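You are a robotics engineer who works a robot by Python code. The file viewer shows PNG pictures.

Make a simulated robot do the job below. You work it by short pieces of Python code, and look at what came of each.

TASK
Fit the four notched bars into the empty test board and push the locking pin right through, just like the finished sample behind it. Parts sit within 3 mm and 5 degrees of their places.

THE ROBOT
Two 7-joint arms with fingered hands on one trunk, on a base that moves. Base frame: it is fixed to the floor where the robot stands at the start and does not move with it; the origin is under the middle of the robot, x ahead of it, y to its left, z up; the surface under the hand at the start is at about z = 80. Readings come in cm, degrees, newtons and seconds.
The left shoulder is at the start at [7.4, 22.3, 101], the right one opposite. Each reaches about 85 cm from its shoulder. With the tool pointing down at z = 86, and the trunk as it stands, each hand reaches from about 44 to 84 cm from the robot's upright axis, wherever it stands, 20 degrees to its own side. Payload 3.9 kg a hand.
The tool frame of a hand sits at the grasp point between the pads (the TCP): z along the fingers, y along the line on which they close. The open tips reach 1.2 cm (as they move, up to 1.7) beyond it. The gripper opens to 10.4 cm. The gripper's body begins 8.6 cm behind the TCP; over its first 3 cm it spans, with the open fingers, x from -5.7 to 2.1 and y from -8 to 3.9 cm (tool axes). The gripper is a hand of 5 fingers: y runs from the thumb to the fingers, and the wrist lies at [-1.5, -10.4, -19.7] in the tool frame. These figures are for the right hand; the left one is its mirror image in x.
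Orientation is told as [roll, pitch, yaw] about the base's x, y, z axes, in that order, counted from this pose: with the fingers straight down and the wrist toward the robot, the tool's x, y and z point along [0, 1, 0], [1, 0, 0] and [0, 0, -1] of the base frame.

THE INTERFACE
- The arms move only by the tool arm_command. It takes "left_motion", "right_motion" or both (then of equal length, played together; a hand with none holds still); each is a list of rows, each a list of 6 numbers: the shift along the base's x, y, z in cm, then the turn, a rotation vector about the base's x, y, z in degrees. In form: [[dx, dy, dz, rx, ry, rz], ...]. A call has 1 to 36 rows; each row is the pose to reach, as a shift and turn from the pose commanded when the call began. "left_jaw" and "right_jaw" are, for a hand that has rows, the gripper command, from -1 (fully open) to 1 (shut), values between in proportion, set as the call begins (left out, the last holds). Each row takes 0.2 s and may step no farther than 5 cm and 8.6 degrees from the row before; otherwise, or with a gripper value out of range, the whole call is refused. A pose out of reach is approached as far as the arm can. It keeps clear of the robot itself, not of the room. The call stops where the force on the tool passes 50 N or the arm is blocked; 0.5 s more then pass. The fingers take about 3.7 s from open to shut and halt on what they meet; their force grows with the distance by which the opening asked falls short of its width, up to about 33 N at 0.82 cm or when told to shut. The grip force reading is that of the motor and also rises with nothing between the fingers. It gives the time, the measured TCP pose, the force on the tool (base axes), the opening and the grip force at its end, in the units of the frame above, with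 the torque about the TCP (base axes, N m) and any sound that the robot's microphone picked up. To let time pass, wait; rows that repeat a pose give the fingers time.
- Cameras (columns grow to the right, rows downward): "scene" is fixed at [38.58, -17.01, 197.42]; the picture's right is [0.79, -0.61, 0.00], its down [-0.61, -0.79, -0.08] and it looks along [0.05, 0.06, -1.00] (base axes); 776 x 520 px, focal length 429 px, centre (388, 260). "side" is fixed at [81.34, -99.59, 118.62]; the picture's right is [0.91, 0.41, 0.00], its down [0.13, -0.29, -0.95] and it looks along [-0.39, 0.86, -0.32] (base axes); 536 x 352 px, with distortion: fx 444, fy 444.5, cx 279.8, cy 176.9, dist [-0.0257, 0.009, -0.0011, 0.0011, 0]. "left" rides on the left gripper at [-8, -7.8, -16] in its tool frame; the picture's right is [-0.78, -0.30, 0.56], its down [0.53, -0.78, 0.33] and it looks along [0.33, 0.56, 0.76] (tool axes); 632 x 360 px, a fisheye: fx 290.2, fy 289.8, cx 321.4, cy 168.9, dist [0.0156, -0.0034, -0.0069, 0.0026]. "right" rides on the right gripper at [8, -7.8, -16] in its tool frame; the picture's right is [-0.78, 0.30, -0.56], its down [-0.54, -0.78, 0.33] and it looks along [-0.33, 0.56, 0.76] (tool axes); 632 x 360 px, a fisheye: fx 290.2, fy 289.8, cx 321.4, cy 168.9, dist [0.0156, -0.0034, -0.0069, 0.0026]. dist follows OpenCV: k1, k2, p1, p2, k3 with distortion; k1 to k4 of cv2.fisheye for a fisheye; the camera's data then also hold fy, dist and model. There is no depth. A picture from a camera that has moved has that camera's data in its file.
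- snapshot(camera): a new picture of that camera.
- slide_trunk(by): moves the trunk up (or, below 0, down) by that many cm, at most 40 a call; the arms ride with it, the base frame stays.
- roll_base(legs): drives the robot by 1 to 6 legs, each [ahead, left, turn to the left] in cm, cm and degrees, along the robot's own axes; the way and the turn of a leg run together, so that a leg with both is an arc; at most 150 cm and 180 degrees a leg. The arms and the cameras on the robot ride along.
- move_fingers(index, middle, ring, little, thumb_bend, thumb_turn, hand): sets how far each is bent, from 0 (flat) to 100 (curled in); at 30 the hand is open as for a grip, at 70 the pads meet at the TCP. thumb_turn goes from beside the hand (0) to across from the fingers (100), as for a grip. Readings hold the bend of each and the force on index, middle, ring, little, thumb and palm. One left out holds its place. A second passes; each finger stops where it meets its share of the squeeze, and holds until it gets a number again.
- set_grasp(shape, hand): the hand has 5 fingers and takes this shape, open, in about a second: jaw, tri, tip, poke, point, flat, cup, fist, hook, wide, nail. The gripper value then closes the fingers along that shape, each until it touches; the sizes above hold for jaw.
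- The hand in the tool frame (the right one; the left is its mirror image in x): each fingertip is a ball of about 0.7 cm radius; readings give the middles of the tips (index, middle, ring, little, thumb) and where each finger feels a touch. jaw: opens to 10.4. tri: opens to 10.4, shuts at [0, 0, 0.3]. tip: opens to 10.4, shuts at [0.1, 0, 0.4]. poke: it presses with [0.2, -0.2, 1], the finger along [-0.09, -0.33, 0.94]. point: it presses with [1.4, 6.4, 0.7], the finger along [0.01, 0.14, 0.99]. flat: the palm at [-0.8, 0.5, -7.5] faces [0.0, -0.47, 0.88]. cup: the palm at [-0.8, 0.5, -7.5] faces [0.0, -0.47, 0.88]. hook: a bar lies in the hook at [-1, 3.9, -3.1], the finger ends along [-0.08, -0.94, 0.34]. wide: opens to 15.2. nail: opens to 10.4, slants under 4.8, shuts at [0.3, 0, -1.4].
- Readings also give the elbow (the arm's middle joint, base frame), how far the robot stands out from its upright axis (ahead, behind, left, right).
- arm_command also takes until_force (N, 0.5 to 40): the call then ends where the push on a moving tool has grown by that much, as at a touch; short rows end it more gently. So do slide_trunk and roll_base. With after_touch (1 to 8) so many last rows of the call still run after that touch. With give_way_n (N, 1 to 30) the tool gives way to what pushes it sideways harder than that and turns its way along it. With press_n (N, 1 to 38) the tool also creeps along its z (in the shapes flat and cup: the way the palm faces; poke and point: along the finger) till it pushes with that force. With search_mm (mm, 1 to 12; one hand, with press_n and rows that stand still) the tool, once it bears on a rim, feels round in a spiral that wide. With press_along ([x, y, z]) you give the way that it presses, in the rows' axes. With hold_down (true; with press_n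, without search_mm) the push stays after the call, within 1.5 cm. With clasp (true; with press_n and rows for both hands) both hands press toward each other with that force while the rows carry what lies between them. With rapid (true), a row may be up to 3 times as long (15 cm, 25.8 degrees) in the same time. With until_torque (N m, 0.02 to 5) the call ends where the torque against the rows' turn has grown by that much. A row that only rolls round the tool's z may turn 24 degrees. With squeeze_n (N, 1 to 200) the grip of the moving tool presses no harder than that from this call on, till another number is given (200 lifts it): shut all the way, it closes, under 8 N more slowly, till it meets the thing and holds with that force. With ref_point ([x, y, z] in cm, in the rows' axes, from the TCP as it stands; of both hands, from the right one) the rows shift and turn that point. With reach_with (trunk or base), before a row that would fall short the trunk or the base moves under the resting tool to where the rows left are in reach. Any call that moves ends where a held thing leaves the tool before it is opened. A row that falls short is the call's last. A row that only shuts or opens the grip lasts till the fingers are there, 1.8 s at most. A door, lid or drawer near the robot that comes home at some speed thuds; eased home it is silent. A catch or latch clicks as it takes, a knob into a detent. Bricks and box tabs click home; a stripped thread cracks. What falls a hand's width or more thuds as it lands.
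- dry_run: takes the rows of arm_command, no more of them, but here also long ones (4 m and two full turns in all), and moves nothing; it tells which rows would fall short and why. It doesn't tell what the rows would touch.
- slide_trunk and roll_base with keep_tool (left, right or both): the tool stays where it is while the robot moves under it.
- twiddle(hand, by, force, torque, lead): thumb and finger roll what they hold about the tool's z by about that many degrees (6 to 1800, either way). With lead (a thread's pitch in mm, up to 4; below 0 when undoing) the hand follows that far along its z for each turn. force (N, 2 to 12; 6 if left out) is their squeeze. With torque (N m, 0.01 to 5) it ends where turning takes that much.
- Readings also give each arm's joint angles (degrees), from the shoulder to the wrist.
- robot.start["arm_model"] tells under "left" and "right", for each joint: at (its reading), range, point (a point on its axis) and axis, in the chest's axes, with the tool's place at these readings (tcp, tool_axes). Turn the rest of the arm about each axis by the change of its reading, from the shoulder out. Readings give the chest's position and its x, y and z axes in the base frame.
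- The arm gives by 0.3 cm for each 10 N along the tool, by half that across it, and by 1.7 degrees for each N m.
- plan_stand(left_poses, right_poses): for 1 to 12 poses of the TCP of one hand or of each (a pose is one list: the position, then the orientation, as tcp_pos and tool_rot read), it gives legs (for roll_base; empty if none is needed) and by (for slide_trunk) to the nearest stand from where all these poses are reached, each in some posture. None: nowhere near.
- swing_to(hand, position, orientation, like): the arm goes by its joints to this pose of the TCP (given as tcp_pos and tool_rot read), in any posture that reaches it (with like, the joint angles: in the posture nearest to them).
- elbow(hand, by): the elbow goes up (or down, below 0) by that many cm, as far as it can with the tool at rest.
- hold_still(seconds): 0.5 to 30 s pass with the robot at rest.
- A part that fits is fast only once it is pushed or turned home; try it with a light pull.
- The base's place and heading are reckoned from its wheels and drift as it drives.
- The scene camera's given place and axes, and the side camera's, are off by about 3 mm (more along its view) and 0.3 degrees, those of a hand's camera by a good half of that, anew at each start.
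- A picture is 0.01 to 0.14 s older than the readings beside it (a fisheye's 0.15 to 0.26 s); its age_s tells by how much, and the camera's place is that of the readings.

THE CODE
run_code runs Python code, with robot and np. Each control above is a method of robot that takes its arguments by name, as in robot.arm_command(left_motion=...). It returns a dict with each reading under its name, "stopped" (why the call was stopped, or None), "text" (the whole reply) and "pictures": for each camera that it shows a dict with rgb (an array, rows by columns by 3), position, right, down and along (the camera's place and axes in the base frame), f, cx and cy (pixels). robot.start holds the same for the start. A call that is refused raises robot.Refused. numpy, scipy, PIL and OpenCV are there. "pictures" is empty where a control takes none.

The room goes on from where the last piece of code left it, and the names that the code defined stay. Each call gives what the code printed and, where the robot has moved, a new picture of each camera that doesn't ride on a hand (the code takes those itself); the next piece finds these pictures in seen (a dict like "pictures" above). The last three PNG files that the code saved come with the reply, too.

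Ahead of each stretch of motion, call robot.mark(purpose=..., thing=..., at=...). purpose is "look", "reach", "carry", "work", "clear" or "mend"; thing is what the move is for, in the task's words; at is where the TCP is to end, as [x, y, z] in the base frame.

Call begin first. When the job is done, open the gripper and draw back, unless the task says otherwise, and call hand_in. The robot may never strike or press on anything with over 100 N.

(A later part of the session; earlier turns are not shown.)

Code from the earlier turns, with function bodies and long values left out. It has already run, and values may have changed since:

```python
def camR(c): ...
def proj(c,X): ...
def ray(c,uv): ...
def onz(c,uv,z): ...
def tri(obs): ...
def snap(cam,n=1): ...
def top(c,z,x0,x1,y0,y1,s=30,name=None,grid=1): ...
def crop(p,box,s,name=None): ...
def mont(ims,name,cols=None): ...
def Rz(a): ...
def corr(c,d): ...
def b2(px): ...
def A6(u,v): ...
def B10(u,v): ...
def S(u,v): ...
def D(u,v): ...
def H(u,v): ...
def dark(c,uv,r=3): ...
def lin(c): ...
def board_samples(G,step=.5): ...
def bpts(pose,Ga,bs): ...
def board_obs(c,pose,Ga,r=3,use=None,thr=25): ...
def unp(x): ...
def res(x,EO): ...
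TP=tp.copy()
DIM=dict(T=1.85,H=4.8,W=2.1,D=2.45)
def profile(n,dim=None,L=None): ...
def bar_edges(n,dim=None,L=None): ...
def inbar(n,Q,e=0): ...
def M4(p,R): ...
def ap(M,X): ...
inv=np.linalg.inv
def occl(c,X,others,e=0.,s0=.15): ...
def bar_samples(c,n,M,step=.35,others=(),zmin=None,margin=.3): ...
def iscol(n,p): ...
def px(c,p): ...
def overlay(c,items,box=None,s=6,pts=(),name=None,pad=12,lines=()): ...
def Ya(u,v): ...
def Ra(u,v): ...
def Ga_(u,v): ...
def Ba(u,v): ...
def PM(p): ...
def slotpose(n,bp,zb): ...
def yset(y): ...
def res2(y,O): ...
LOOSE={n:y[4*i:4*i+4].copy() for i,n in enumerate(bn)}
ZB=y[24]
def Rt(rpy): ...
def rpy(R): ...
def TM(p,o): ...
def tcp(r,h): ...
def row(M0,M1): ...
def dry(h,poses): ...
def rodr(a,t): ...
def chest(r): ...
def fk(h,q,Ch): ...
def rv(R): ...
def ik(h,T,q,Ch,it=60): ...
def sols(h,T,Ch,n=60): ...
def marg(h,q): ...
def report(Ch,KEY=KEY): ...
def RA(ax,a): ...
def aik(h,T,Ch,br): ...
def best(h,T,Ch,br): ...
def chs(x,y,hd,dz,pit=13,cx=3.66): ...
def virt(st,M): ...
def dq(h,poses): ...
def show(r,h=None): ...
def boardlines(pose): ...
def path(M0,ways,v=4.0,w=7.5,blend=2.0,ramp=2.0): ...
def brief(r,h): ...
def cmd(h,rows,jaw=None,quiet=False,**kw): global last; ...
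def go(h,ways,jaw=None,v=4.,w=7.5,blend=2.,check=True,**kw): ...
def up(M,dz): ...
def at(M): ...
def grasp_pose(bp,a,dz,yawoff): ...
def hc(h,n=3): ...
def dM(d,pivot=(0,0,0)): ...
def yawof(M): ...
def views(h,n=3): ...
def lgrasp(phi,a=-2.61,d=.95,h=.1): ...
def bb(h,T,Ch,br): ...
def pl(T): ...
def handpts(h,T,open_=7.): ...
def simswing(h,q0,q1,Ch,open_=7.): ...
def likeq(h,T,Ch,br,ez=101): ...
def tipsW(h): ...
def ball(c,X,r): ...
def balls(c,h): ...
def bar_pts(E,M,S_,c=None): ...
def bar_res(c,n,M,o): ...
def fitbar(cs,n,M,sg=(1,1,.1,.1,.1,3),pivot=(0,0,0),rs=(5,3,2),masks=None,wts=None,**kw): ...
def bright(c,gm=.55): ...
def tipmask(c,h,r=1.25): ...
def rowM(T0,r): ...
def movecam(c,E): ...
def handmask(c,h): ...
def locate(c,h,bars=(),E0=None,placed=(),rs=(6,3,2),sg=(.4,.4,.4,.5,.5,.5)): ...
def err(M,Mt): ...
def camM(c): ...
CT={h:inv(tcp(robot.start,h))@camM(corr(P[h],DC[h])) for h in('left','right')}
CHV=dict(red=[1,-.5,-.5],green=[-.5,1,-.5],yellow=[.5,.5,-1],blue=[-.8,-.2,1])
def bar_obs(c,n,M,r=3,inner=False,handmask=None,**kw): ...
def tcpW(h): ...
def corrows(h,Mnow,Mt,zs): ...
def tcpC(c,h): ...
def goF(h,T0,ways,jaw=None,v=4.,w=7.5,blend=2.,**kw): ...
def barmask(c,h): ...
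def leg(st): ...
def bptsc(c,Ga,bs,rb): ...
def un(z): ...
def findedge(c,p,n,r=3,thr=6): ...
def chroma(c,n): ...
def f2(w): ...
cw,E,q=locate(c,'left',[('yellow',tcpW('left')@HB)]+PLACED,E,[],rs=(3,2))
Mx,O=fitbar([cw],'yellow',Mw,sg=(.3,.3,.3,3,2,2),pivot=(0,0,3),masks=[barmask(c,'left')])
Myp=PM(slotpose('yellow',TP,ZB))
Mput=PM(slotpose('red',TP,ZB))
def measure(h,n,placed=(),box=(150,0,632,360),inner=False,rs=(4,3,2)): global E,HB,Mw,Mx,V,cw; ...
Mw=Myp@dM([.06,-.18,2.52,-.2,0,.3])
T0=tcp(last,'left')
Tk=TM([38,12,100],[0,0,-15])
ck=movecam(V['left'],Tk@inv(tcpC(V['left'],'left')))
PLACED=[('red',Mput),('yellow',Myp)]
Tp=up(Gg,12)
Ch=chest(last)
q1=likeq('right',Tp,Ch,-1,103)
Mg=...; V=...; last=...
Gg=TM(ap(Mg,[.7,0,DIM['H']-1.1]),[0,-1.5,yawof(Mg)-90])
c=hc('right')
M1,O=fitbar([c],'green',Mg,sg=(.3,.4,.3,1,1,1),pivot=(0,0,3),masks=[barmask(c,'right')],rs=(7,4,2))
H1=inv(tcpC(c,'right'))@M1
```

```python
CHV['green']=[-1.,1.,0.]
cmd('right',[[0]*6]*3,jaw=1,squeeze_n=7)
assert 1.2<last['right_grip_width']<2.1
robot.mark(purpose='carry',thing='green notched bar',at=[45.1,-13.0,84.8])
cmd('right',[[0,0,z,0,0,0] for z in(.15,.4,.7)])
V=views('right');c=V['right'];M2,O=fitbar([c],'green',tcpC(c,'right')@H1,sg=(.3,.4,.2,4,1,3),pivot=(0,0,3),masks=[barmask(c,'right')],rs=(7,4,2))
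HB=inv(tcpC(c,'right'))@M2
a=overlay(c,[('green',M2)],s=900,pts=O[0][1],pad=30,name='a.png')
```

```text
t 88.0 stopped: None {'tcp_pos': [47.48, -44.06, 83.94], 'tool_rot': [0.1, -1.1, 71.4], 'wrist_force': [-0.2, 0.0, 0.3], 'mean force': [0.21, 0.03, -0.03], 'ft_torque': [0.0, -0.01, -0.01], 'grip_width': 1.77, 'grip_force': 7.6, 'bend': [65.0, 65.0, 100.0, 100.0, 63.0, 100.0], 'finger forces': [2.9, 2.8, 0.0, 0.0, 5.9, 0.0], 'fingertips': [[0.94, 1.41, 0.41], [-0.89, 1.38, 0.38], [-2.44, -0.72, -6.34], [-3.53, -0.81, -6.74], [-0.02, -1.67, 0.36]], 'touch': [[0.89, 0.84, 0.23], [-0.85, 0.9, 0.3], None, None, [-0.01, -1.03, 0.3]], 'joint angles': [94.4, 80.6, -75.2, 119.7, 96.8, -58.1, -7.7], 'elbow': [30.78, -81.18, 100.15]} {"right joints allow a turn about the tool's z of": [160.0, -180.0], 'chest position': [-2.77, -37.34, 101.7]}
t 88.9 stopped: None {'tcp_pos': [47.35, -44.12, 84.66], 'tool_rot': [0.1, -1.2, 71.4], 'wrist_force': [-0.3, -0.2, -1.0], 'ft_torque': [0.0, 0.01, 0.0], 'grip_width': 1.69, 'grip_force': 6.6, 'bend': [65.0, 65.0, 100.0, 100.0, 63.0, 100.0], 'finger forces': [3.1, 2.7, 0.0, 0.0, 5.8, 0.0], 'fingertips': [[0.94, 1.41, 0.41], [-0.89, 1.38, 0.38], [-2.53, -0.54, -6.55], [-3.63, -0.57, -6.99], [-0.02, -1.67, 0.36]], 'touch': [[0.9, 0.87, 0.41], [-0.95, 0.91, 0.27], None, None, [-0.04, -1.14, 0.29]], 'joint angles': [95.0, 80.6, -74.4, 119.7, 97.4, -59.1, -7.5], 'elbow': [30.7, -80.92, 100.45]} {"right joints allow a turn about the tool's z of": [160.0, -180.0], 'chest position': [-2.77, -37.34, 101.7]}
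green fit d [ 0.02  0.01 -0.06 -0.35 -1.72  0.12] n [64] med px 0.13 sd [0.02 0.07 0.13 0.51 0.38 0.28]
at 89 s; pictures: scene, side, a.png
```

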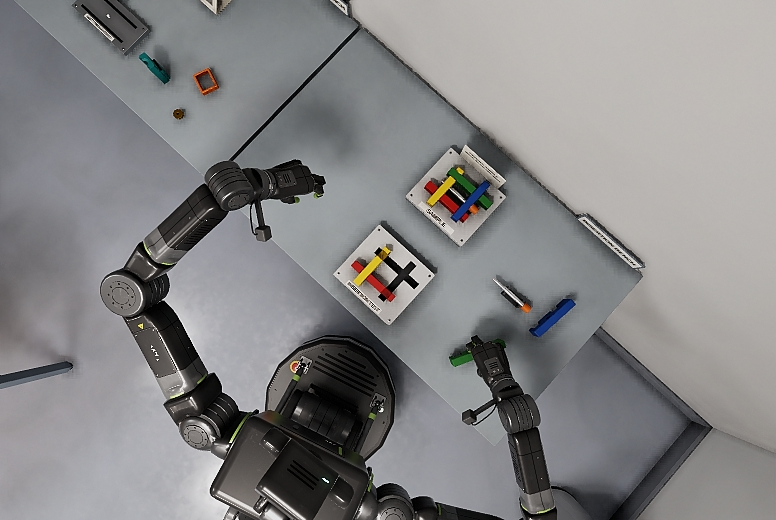

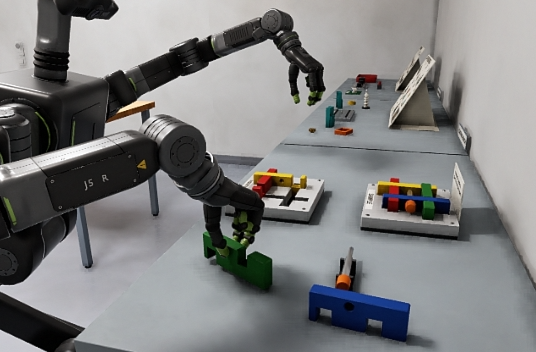

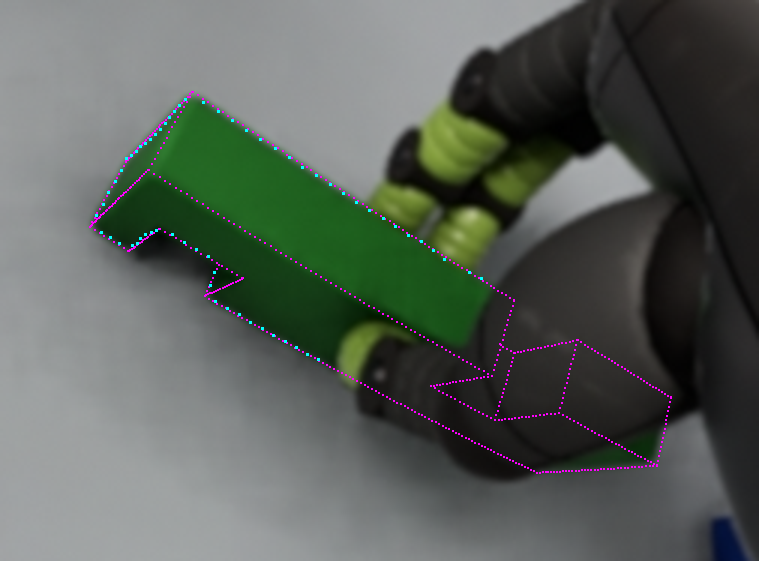

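```python
Mgp=PM(slotpose('green',TP,ZB));Tg=Mgp@inv(HB)
E=M4([-.2,.25,.05],np.eye(3));T0=E@tcpC(c,'right')
robot.mark(purpose='carry',thing='green notched bar',at=at(Tg))
goF('right',T0,[up(T0,6),up(Tg,6.3),up(Tg,5.5)],v=3,w=6.5,blend=1.5)
def measure(h,n,placed=(),box=(150,0,632,360),inner=False,rs=(4,3,2)):
    global V,E,Mw,HB,cw,Mx,EL,cL
    V=views(h);c=V[h];Mh=E@camM(c)@inv(CT[h])@HB
    cw,E,q=locate(c,h,[(n,Mh)]+list(placed),E,[]);Mt=PM(slotpose(n,TP,ZB));hm=barmask(c,h)
    cL,EL,qL=locate(hc('left',2),'left',[(n,Mh)]+list(placed),EL,[],rs=(4,2,2))
    kw=dict(sg=(.3,.3,.3,3,2,2),pivot=(0,0,3.2),others=placed,zmin=83.45,rs=rs)
    print('  predicted',err(tcpW(h)@HB,Mt))
    Mx,_=fitbar([cw],n,tcpW(h)@HB,masks=[hm],inner=inner,**kw);print('  hand only',err(Mx,Mt))
    cs=[cw,V['side'],V['scene'],cL]
    Mw,O=fitbar(cs,n,Mx,masks=[hm,None,None,None],wts=[1,.8,.6,.6],inner=False,**kw)
    HBn=inv(tcpW(h))@Mw;print('  in-hand change',err(HBn,HB));HB=HBn
    print('BAR vs slot (along, across, up, roll, pitch, yaw)',err(Mw,Mt))
    if h=='right': box=(642-box[2],0,642-box[0],360)
    overlay(cw,[(n,Mw)]+list(placed),box=box,s=3,pts=np.r_[q,O[0][1]],lines=[boardlines(TP)],name='a.png')
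    mont([overlay(k,[(n,Mw)]+list(placed),s=650,pad=8,pts=o[1]) for k,o in zip(cs[1:],O[1:])],'b.png')
EL=None
measure('right','green',PLACED,rs=(6,3,2))
```

```text
t 92.3 stopped: None {'tcp_pos': [45.57, -13.11, 90.4], 'tool_rot': [-1.2, 0.2, 9.3], 'wrist_force': [0.7, -0.2, 0.2], 'ft_torque': [0.0, -0.01, 0.01], 'grip_width': 1.79, 'grip_force': 7.0, 'bend': [65.0, 65.0, 100.0, 100.0, 63.0, 100.0], 'finger forces': [3.7, 2.9, 0.0, 0.1, 6.3, 0.1], 'fingertips': [[0.94, 1.41, 0.41], [-0.89, 1.38, 0.38], [-2.53, -0.54, -6.55], [-3.67, -0.49, -6.99], [0.1, -1.6, 0.3]], 'touch': [[0.89, 0.88, 0.43], [-0.77, 0.94, 0.32], None, None, [0.05, -1.18, 0.28]], 'joint angles': [111.8, 11.0, -84.0, 89.2, 61.2, -100.5, 89.2], 'elbow': [41.05, -45.56, 106.06]} {"right joints allow a turn about the tool's z of": [70.0, -160.0], 'chest position': [-2.7, -37.08, 101.72]}
locate: tcp shift [-0.02 -0.1   0.06] rot [-0.1  -0.01  0.24] n 100 [] med 0.04 sd [0.04 0.03 0.03 0.19 0.3  0.08]
locate: tcp shift [-0.09  0.02 -0.04] rot [-0.16  0.13  0.31] n 83 [] med 0.04 sd [0.16 0.08 0.17 0.24 0.31 0.2 ]
  predicted [-0.34 -0.28  5.53 -0.21 -0.08  0.05]
green fit d [ 0.04  0.08  0.13  1.11  1.37 -2.97] n [66] med px 0.27 sd [0.03 0.09 0.17 0.74 0.47 0.37]
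  hand only [-0.37 -0.14  5.67  0.91  1.28 -2.93]
green fit d [-0.01 -0.11 -0.17  0.26 -0.99  1.  ] n [66, 91, 72, 87] med px 0.22 sd [0.01 0.01 0.02 0.28 0.29 0.15]
  in-hand change [ 0.    0.04 -0.03  1.36  0.36 -1.98]
BAR vs slot (along, across, up, roll, pitch, yaw) [-0.33 -0.24  5.5   1.16  0.28 -1.94]
at 92 s; pictures: scene, side, a.png, b.png
```

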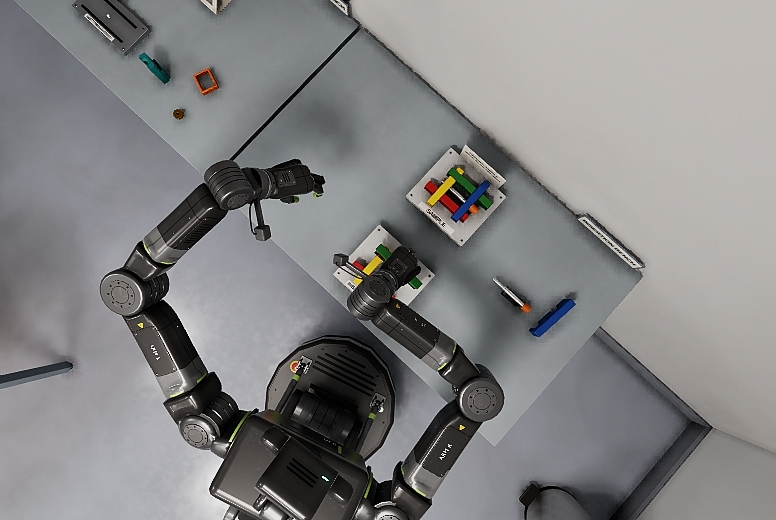

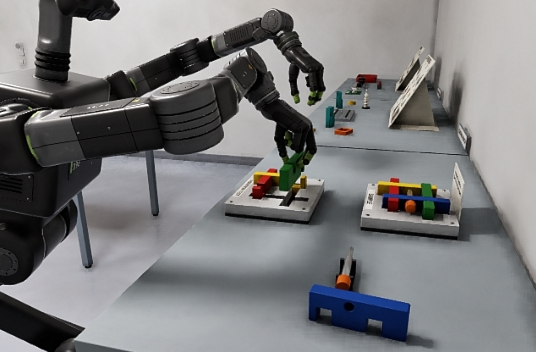

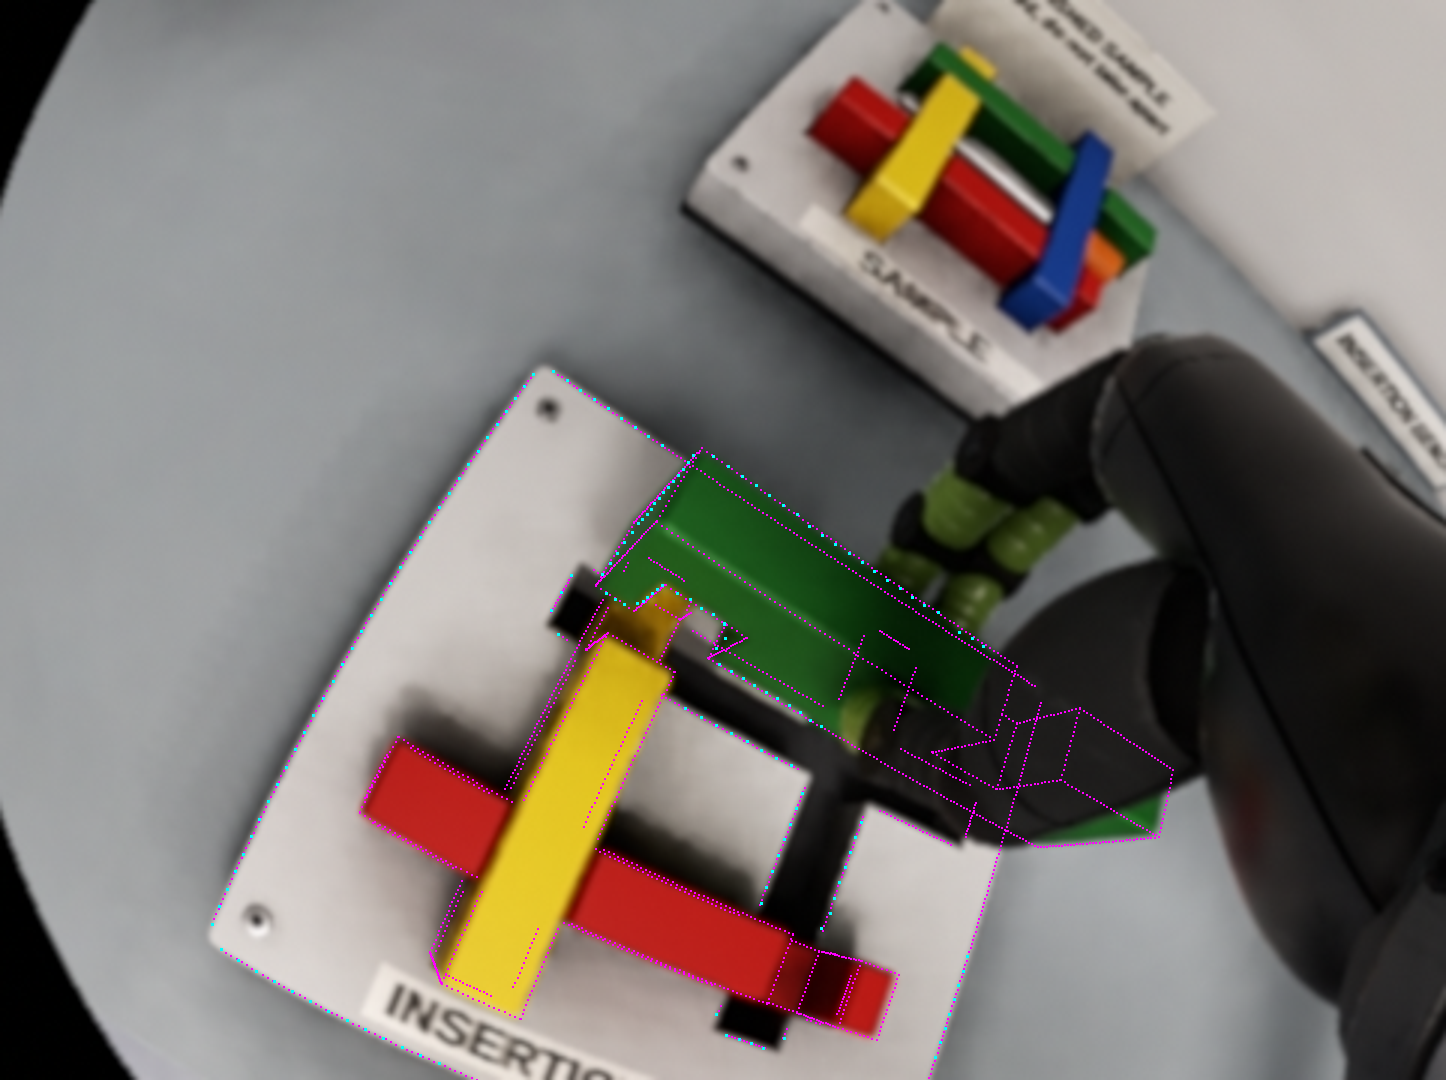

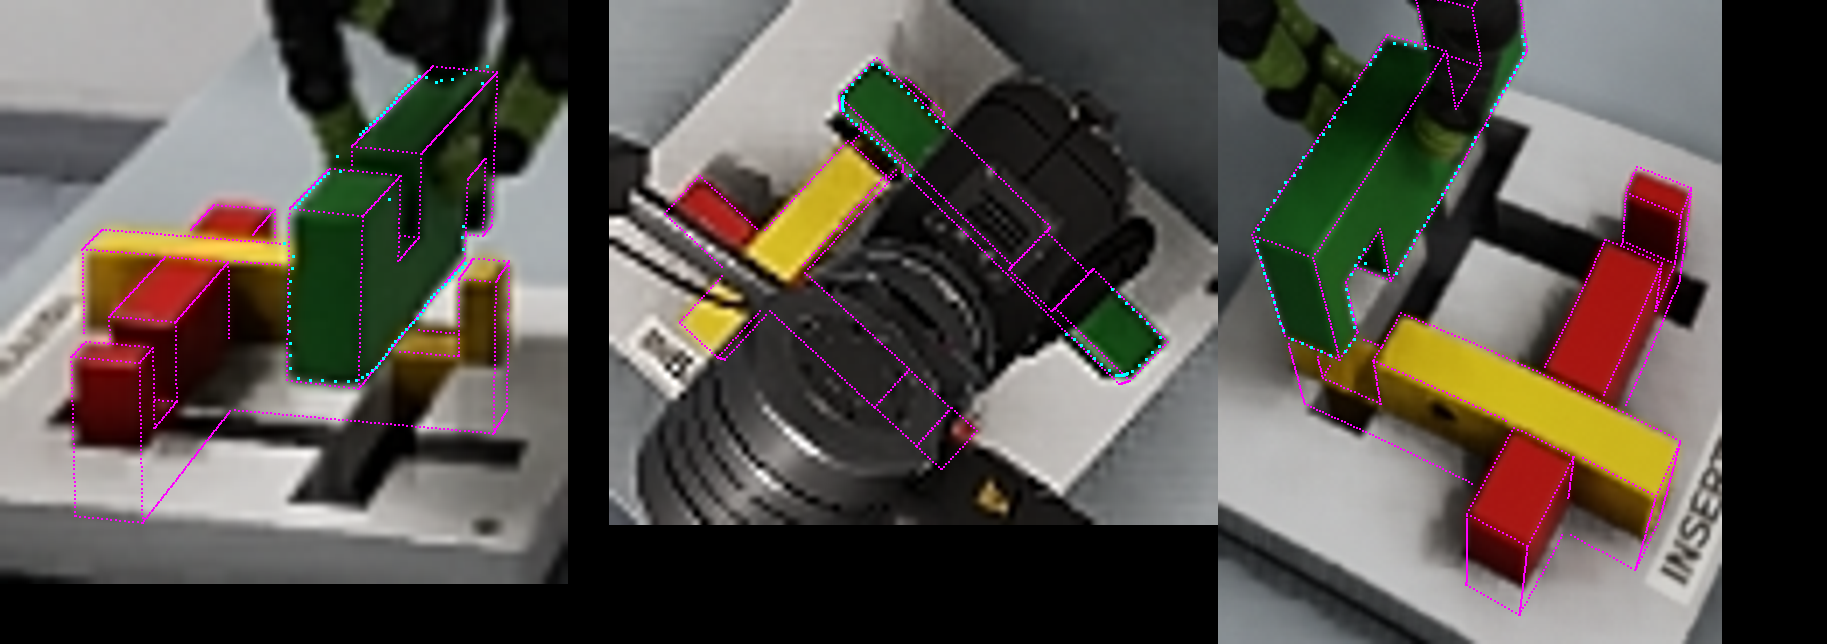

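```python
cmd('right',corrows('right',Mw,Mgp,[5.2,4.9]),quiet=True)
measure('right','green',PLACED)
e=err(Mw,Mgp)
if abs(e[0])<.2 and abs(e[1])<.2 and abs(e[5])<1:
    cmd('right',corrows('right',Mw,Mgp,[4.85,4.7,4.5,4.2,3.8,3.4,3.0,2.7,2.4]),until_force=2.5)
    measure('right','green',PLACED)
```

```text
locate: tcp shift [ 0.05 -0.02  0.  ] rot [-0.12 -0.09  0.13] n 99 [] med 0.04 sd [0.04 0.03 0.03 0.19 0.29 0.08]
locate: tcp shift [-0.07 -0.   -0.05] rot [-0.19  0.16  0.29] n 92 [] med 0.04 sd [0.14 0.08 0.17 0.24 0.29 0.19]
  predicted [-0.05  0.04  4.88  0.04 -0.03 -0.18]
green fit d [ 0.04  0.15  0.23 -0.9  -2.41  1.55] n [61] med px 0.20 sd [0.02 0.11 0.18 0.74 0.61 0.45]
  hand only [ 0.12  0.13  5.11 -0.86 -2.44  1.37]
green fit d [-0.03 -0.13 -0.22  0.71  0.4  -0.04] n [61, 92, 77, 74] med px 0.16 sd [0.01 0.01 0.02 0.25 0.27 0.14]
  in-hand change [ 0.13  0.01  0.01 -0.19 -1.99  1.53]
BAR vs slot (along, across, up, roll, pitch, yaw) [ 0.08  0.04  4.89 -0.15 -2.03  1.34]
at 94 s; pictures: scene, side, a.png, b.png
```

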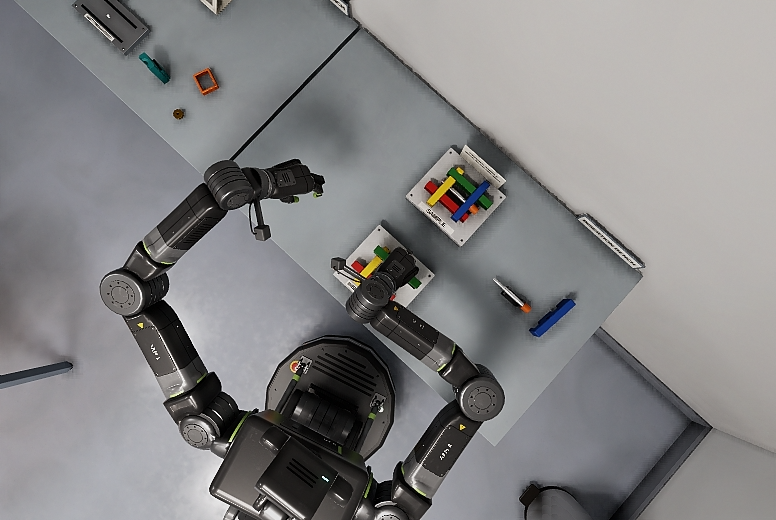

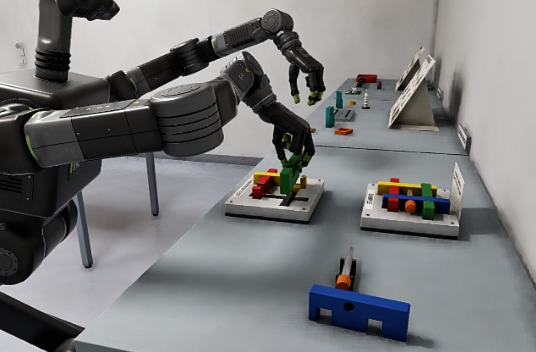

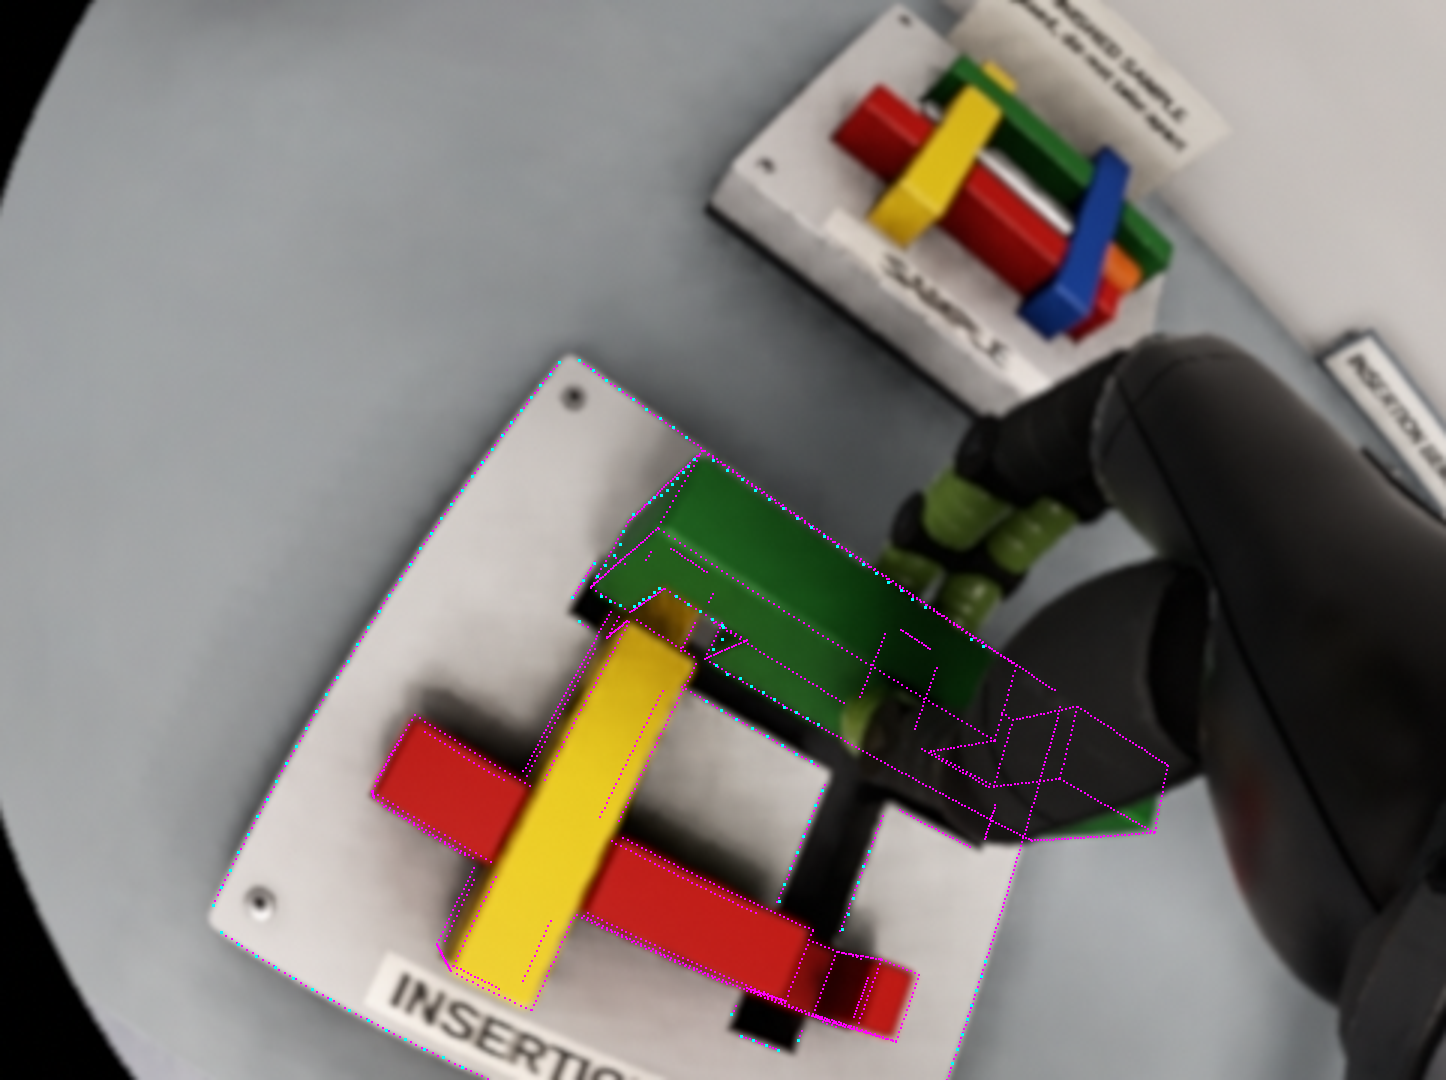

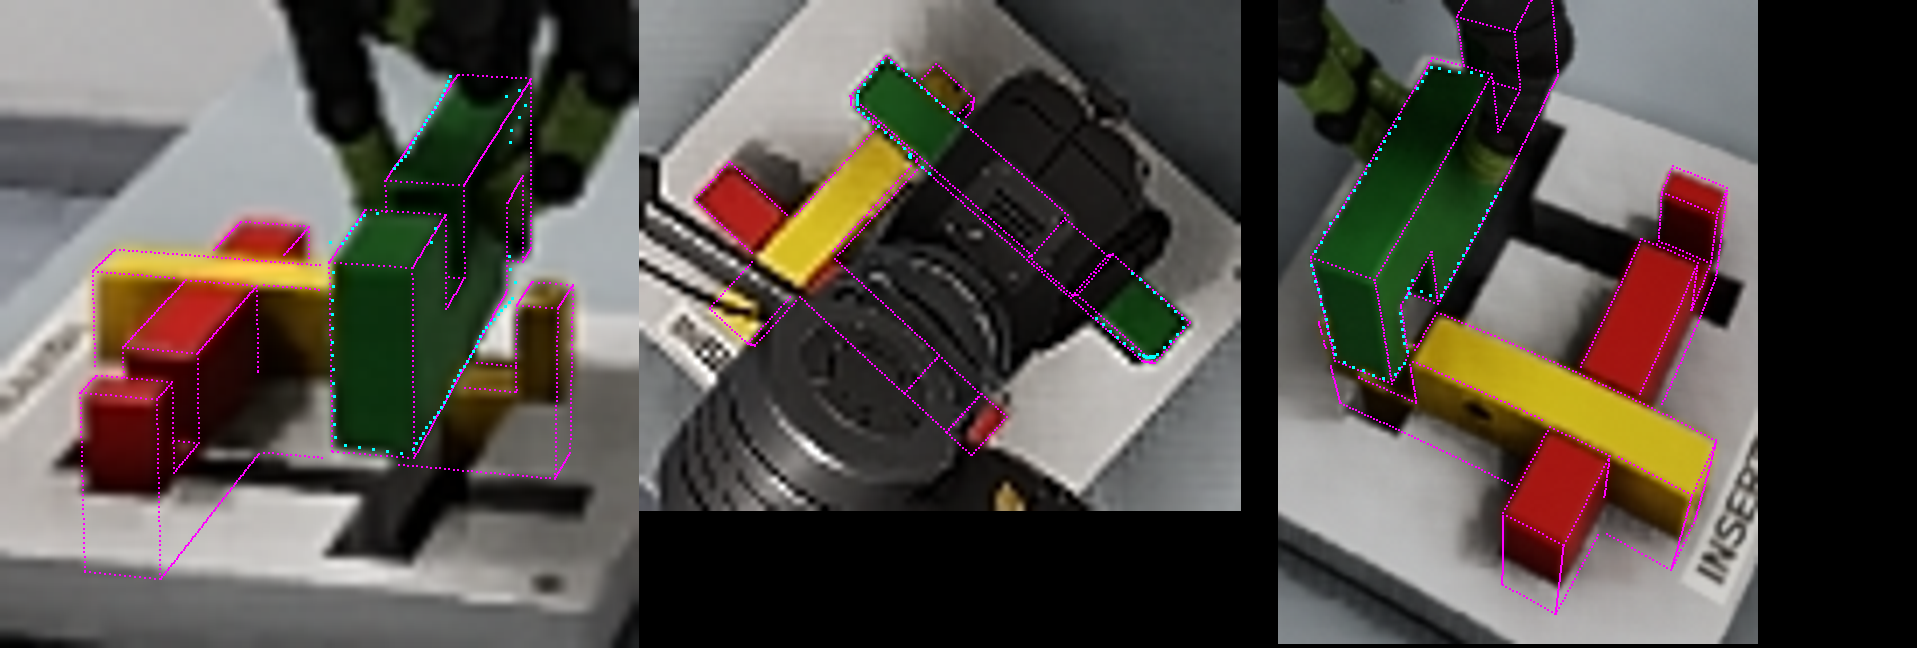

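```python
brief(last,'right')
cmd('right',corrows('right',Mw,Mgp,[4.85,4.7,4.4,4.0,3.5,3.0,2.5]),until_force=2.5)
measure('right','green',PLACED)
```

```text
t 93.9 stopped: None {'tcp_pos': [45.14, -13.02, 89.89], 'tool_rot': [-0.9, -1.1, 11.1], 'wrist_force': [0.8, 0.3, -1.4], 'ft_torque': [0.03, -0.02, 0.0], 'grip_width': 1.67, 'grip_force': 7.6, 'bend': [65.0, 64.0, 100.0, 100.0, 63.0, 100.0], 'finger forces': [3.1, 2.6, 0.0, 0.1, 5.7, 0.0], 'fingertips': [[0.94, 1.41, 0.41], [-0.84, 1.52, 0.36], [-2.53, -0.54, -6.55], [-3.67, -0.49, -6.99], [0.12, -1.68, 0.3]], 'touch': [[0.87, 0.9, 0.4], [-0.76, 0.99, 0.43], None, None, [0.01, -1.1, 0.28]], 'joint angles': [111.2, 11.5, -84.4, 91.4, 59.8, -99.5, 89.6], 'elbow': [41.29, -45.75, 105.36]} {"right joints allow a turn about the tool's z of": [80.0, -160.0], 'chest position': [-2.7, -37.07, 101.71]}
t 95.9 stopped: None {'tcp_pos': [45.19, -12.79, 87.53], 'tool_rot': [-3.4, -0.8, 10.1], 'wrist_force': [0.2, -0.5, -1.4], 'ft_torque': [0.01, -0.02, 0.02], 'grip_width': 1.65, 'grip_force': 7.0, 'bend': [64.0, 64.0, 100.0, 100.0, 63.0, 100.0], 'finger forces': [2.9, 2.8, 0.0, 0.0, 5.7, 0.1], 'fingertips': [[0.94, 1.41, 0.41], [-0.83, 1.44, 0.43], [-2.53, -0.54, -6.55], [-3.67, -0.49, -6.99], [0.12, -1.68, 0.3]], 'touch': [[0.89, 0.87, 0.5], [-0.89, 0.89, 0.45], None, None, [0.05, -1.08, 0.26]], 'joint angles': [110.2, 9.9, -87.4, 89.9, 59.2, -99.3, 90.4], 'elbow': [40.85, -45.04, 105.13]} {"right joints allow a turn about the tool's z of": [80.0, -160.0], 'chest position': [-2.71, -37.06, 101.73]}
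locate: tcp shift [-0.04 -0.01  0.05] rot [-0.11  0.16  0.1 ] n 99 [] med 0.04 sd [0.03 0.02 0.02 0.17 0.23 0.08]
locate: tcp shift [-0.02 -0.1  -0.06] rot [-0.15  0.    0.22] n 90 [] med 0.06 sd [0.14 0.09 0.19 0.28 0.31 0.2 ]
  predicted [-0.05 -0.06  2.6   0.21  0.31  0.3 ]
green fit d [-0.03  0.06  0.05  1.15  1.15 -0.77] n [51] med px 0.17 sd [0.03 0.12 0.22 0.9  0.57 0.39]
  hand only [-0.15  0.06  2.66  1.35  1.47 -0.47]
green fit d [ 0.02 -0.03 -0.04 -0.4  -0.69  0.5 ] n [50, 99, 81, 62] med px 0.26 sd [0.02 0.01 0.02 0.28 0.28 0.16]
  in-hand change [-0.04  0.07  0.01  0.75  0.46 -0.27]
BAR vs slot (along, across, up, roll, pitch, yaw) [-0.09  0.02  2.61  0.96  0.78  0.03]
at 96 s; pictures: scene, side, a.png, b.png
```

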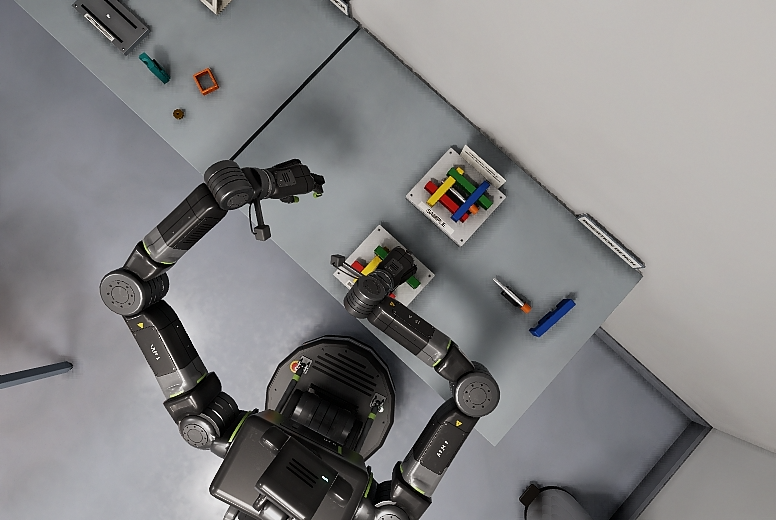

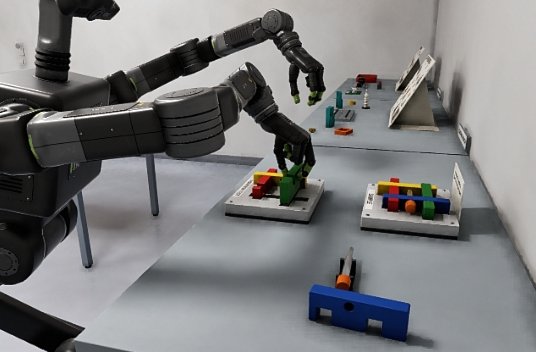

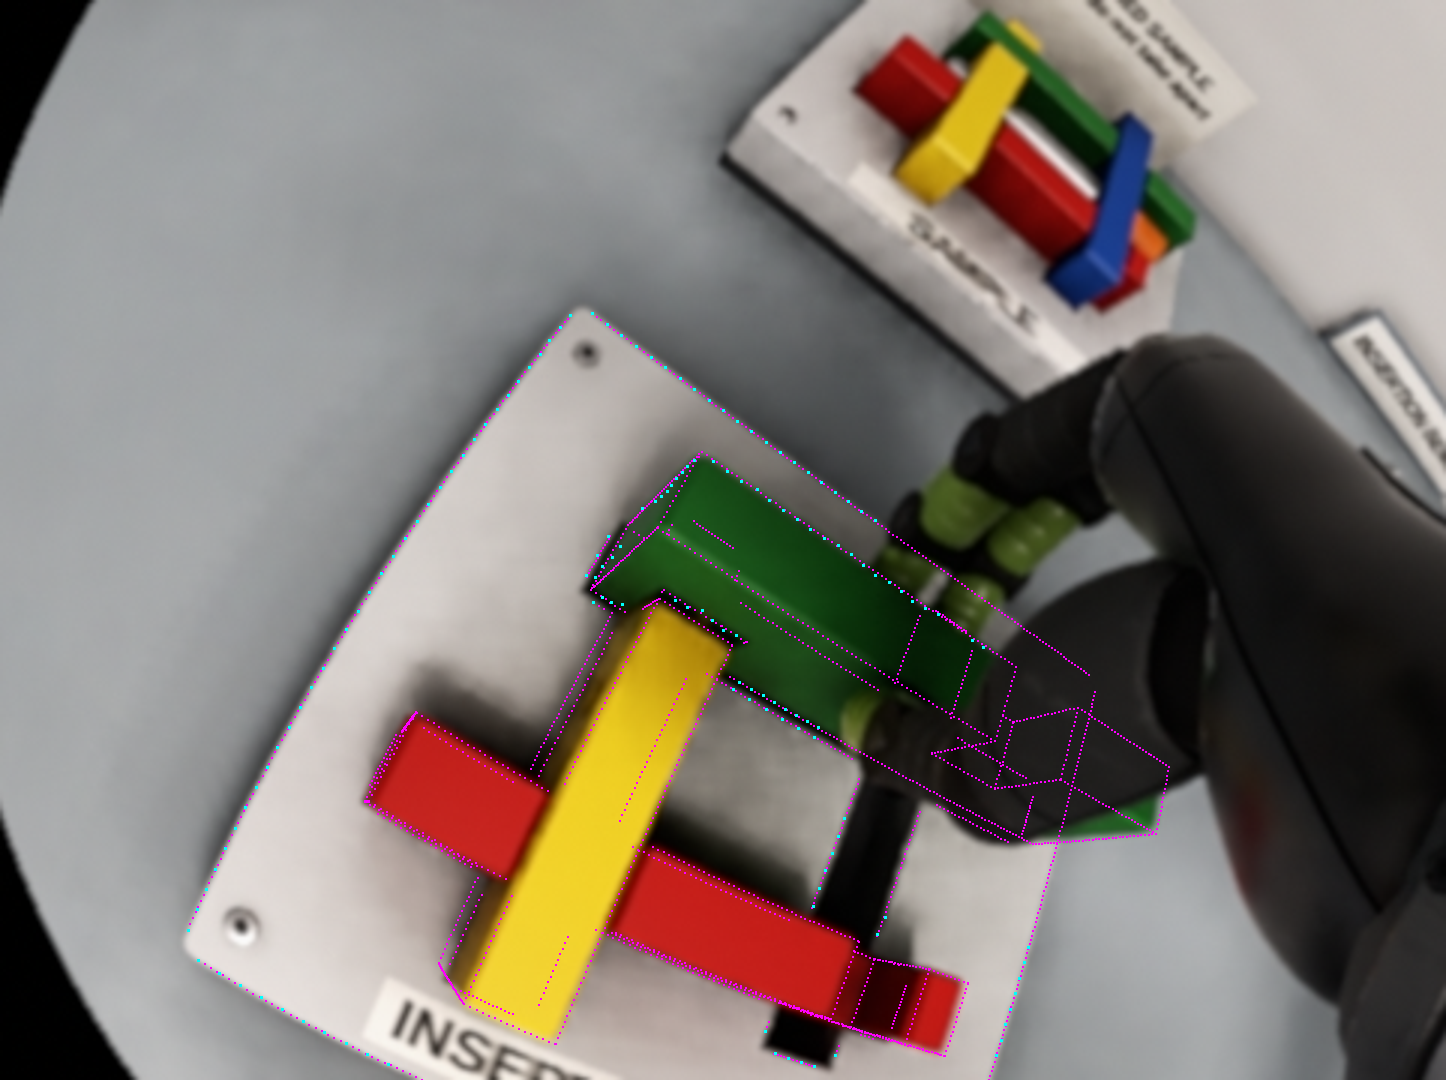

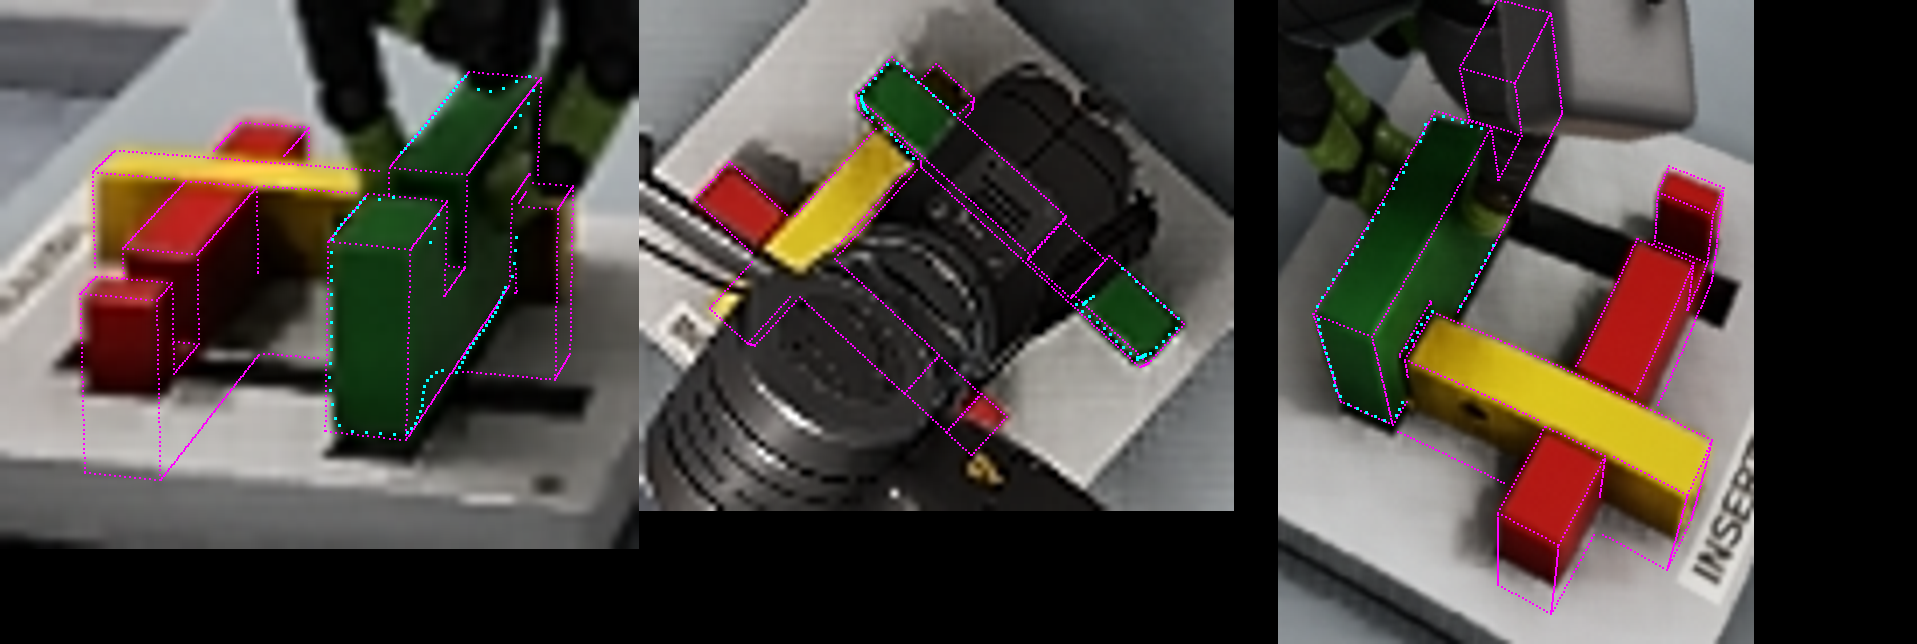

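```python
cmd('right',corrows('right',Mgp@dM([-.08,0,2.61,.6,.6,0.1]),Mgp,[2.5,2.35,2.2,2.05,1.9,1.75]),until_force=2)
measure('right','green',PLACED)
e=err(Mw,Mgp)
if last['stopped'] is None and e[2]+abs(e[4])*.126<2.0:
    cmd('right',[[0,0,z-e[2],0,0,0] for z in(1.5,1.2,.9,.6,.35,.15,0,-.15,-.3)],until_force=2.5)
    measure('right','green',PLACED)
```

```text
t 97.6 stopped: None {'tcp_pos': [45.22, -12.91, 86.59], 'tool_rot': [-2.6, -1.5, 10.2], 'wrist_force': [-0.3, 0.6, -0.5], 'ft_torque': [0.03, -0.02, -0.05], 'grip_width': 1.65, 'grip_force': 7.2, 'bend': [64.0, 64.0, 100.0, 100.0, 63.0, 100.0], 'finger forces': [3.0, 2.9, 0.0, 0.0, 5.8, 0.0], 'fingertips': [[0.94, 1.41, 0.41], [-0.83, 1.44, 0.43], [-2.53, -0.54, -6.55], [-3.67, -0.49, -6.99], [0.12, -1.68, 0.3]], 'touch': [[0.93, 1.02, 0.35], [-0.96, 0.88, 0.48], None, None, [0.16, -1.07, 0.28]], 'joint angles': [109.2, 10.3, -87.9, 91.1, 57.6, -98.7, 91.8], 'elbow': [41.02, -45.14, 104.56]} {"right joints allow a turn about the tool's z of": [80.0, -160.0], 'chest position': [-2.71, -37.06, 101.73]}
locate: tcp shift [-0.02  0.06  0.06] rot [-0.14 -0.04  0.21] n 86 [] med 0.03 sd [0.03 0.02 0.02 0.16 0.26 0.08]
locate: tcp shift [ 0.02 -0.13  0.04] rot [0.   0.25 0.26] n 61 [] med 0.05 sd [0.18 0.13 0.2  0.33 0.37 0.26]
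  predicted [0.01 0.08 1.68 0.16 0.18 0.08]
green fit d [-0.03 -0.    0.    0.36  1.51 -1.01] n [26] med px 0.08 sd [0.04 0.16 0.25 3.03 1.54 0.99]
  hand only [-0.11  0.1   1.68  0.52  1.69 -0.93]
green fit d [ 0.02 -0.07 -0.05 -1.99 -1.93  1.25] n [30, 57, 52, 45] med px 0.18 sd [0.02 0.02 0.03 0.91 0.34 0.17]
  in-hand change [ 0.01 -0.16 -0.05 -1.63 -0.41  0.26]
BAR vs slot (along, across, up, roll, pitch, yaw) [ 0.02 -0.08  1.63 -1.47 -0.23  0.34]
t 100.2 stopped: stopped in row 9 (right hand): the force on the tool changed by as much as was asked; the commanded pose now lies on the row's line, as far along as the tool got {'tcp_pos': [45.19, -12.98, 84.87], 'tool_rot': [-2.7, -1.4, 10.1], 'wrist_force': [-0.1, -0.4, 0.2], 'ft_torque': [0.02, 0.02, 0.01], 'grip_width': 1.65, 'grip_force': 6.9, 'bend': [64.0, 64.0, 100.0, 100.0, 63.0, 100.0], 'finger forces': [2.8, 3.1, 0.0, 0.0, 6.1, 0.0], 'fingertips': [[0.94, 1.41, 0.41], [-0.83, 1.44, 0.43], [-2.53, -0.54, -6.55], [-3.67, -0.49, -6.99], [0.07, -1.6, 0.34]], 'touch': [[0.88, 0.75, 0.4], [-0.91, 0.97, 0.46], None, None, [0.05, -1.11, 0.3]], 'joint angles': [107.4, 10.4, -88.7, 91.5, 56.1, -97.9, 92.6], 'elbow': [41.31, -45.25, 103.5]} {"right joints allow a turn about the tool's z of": [80.0, -160.0], 'chest position': [-2.71, -37.07, 101.73], 'stopped in row 9 (right hand)': "the force on the tool changed by as much as was asked; the commanded pose now lies on the row's line, as far along as the tool got"}
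locate: tcp shift [-0.02 -0.11 -0.05] rot [-0.16  0.1   0.14] n 81 [] med 0.03 sd [0.02 0.01 0.02 0.13 0.22 0.08]
locate: tcp shift [ 0.12 -0.13  0.05] rot [0.05 0.4  0.16] n 72 [] med 0.05 sd [0.18 0.12 0.17 0.29 0.31 0.24]
  predicted [ 0.01 -0.16 -0.05 -1.33 -0.2   0.38]
green fit d [-0.05 -0.01  0.01  0.63  2.06 -1.41] n [19] med px 0.24 sd [0.05 0.16 0.26 3.17 1.73 1.06]
  hand only [-0.16 -0.13 -0.04 -0.7   1.85 -1.05]
green fit d [ 0.04  0.02  0.06 -0.78 -2.11  1.37] n [24, 33, 42, 36] med px 0.15 sd [0.02 0.03 0.03 1.85 0.42 0.21]
  in-hand change [-0.01  0.    0.07 -0.15 -0.05 -0.04]
BAR vs slot (along, across, up, roll, pitch, yaw) [ 0.   -0.16  0.02 -1.48 -0.25  0.34]
at 100 s; pictures: scene, side, a.png, b.png
```

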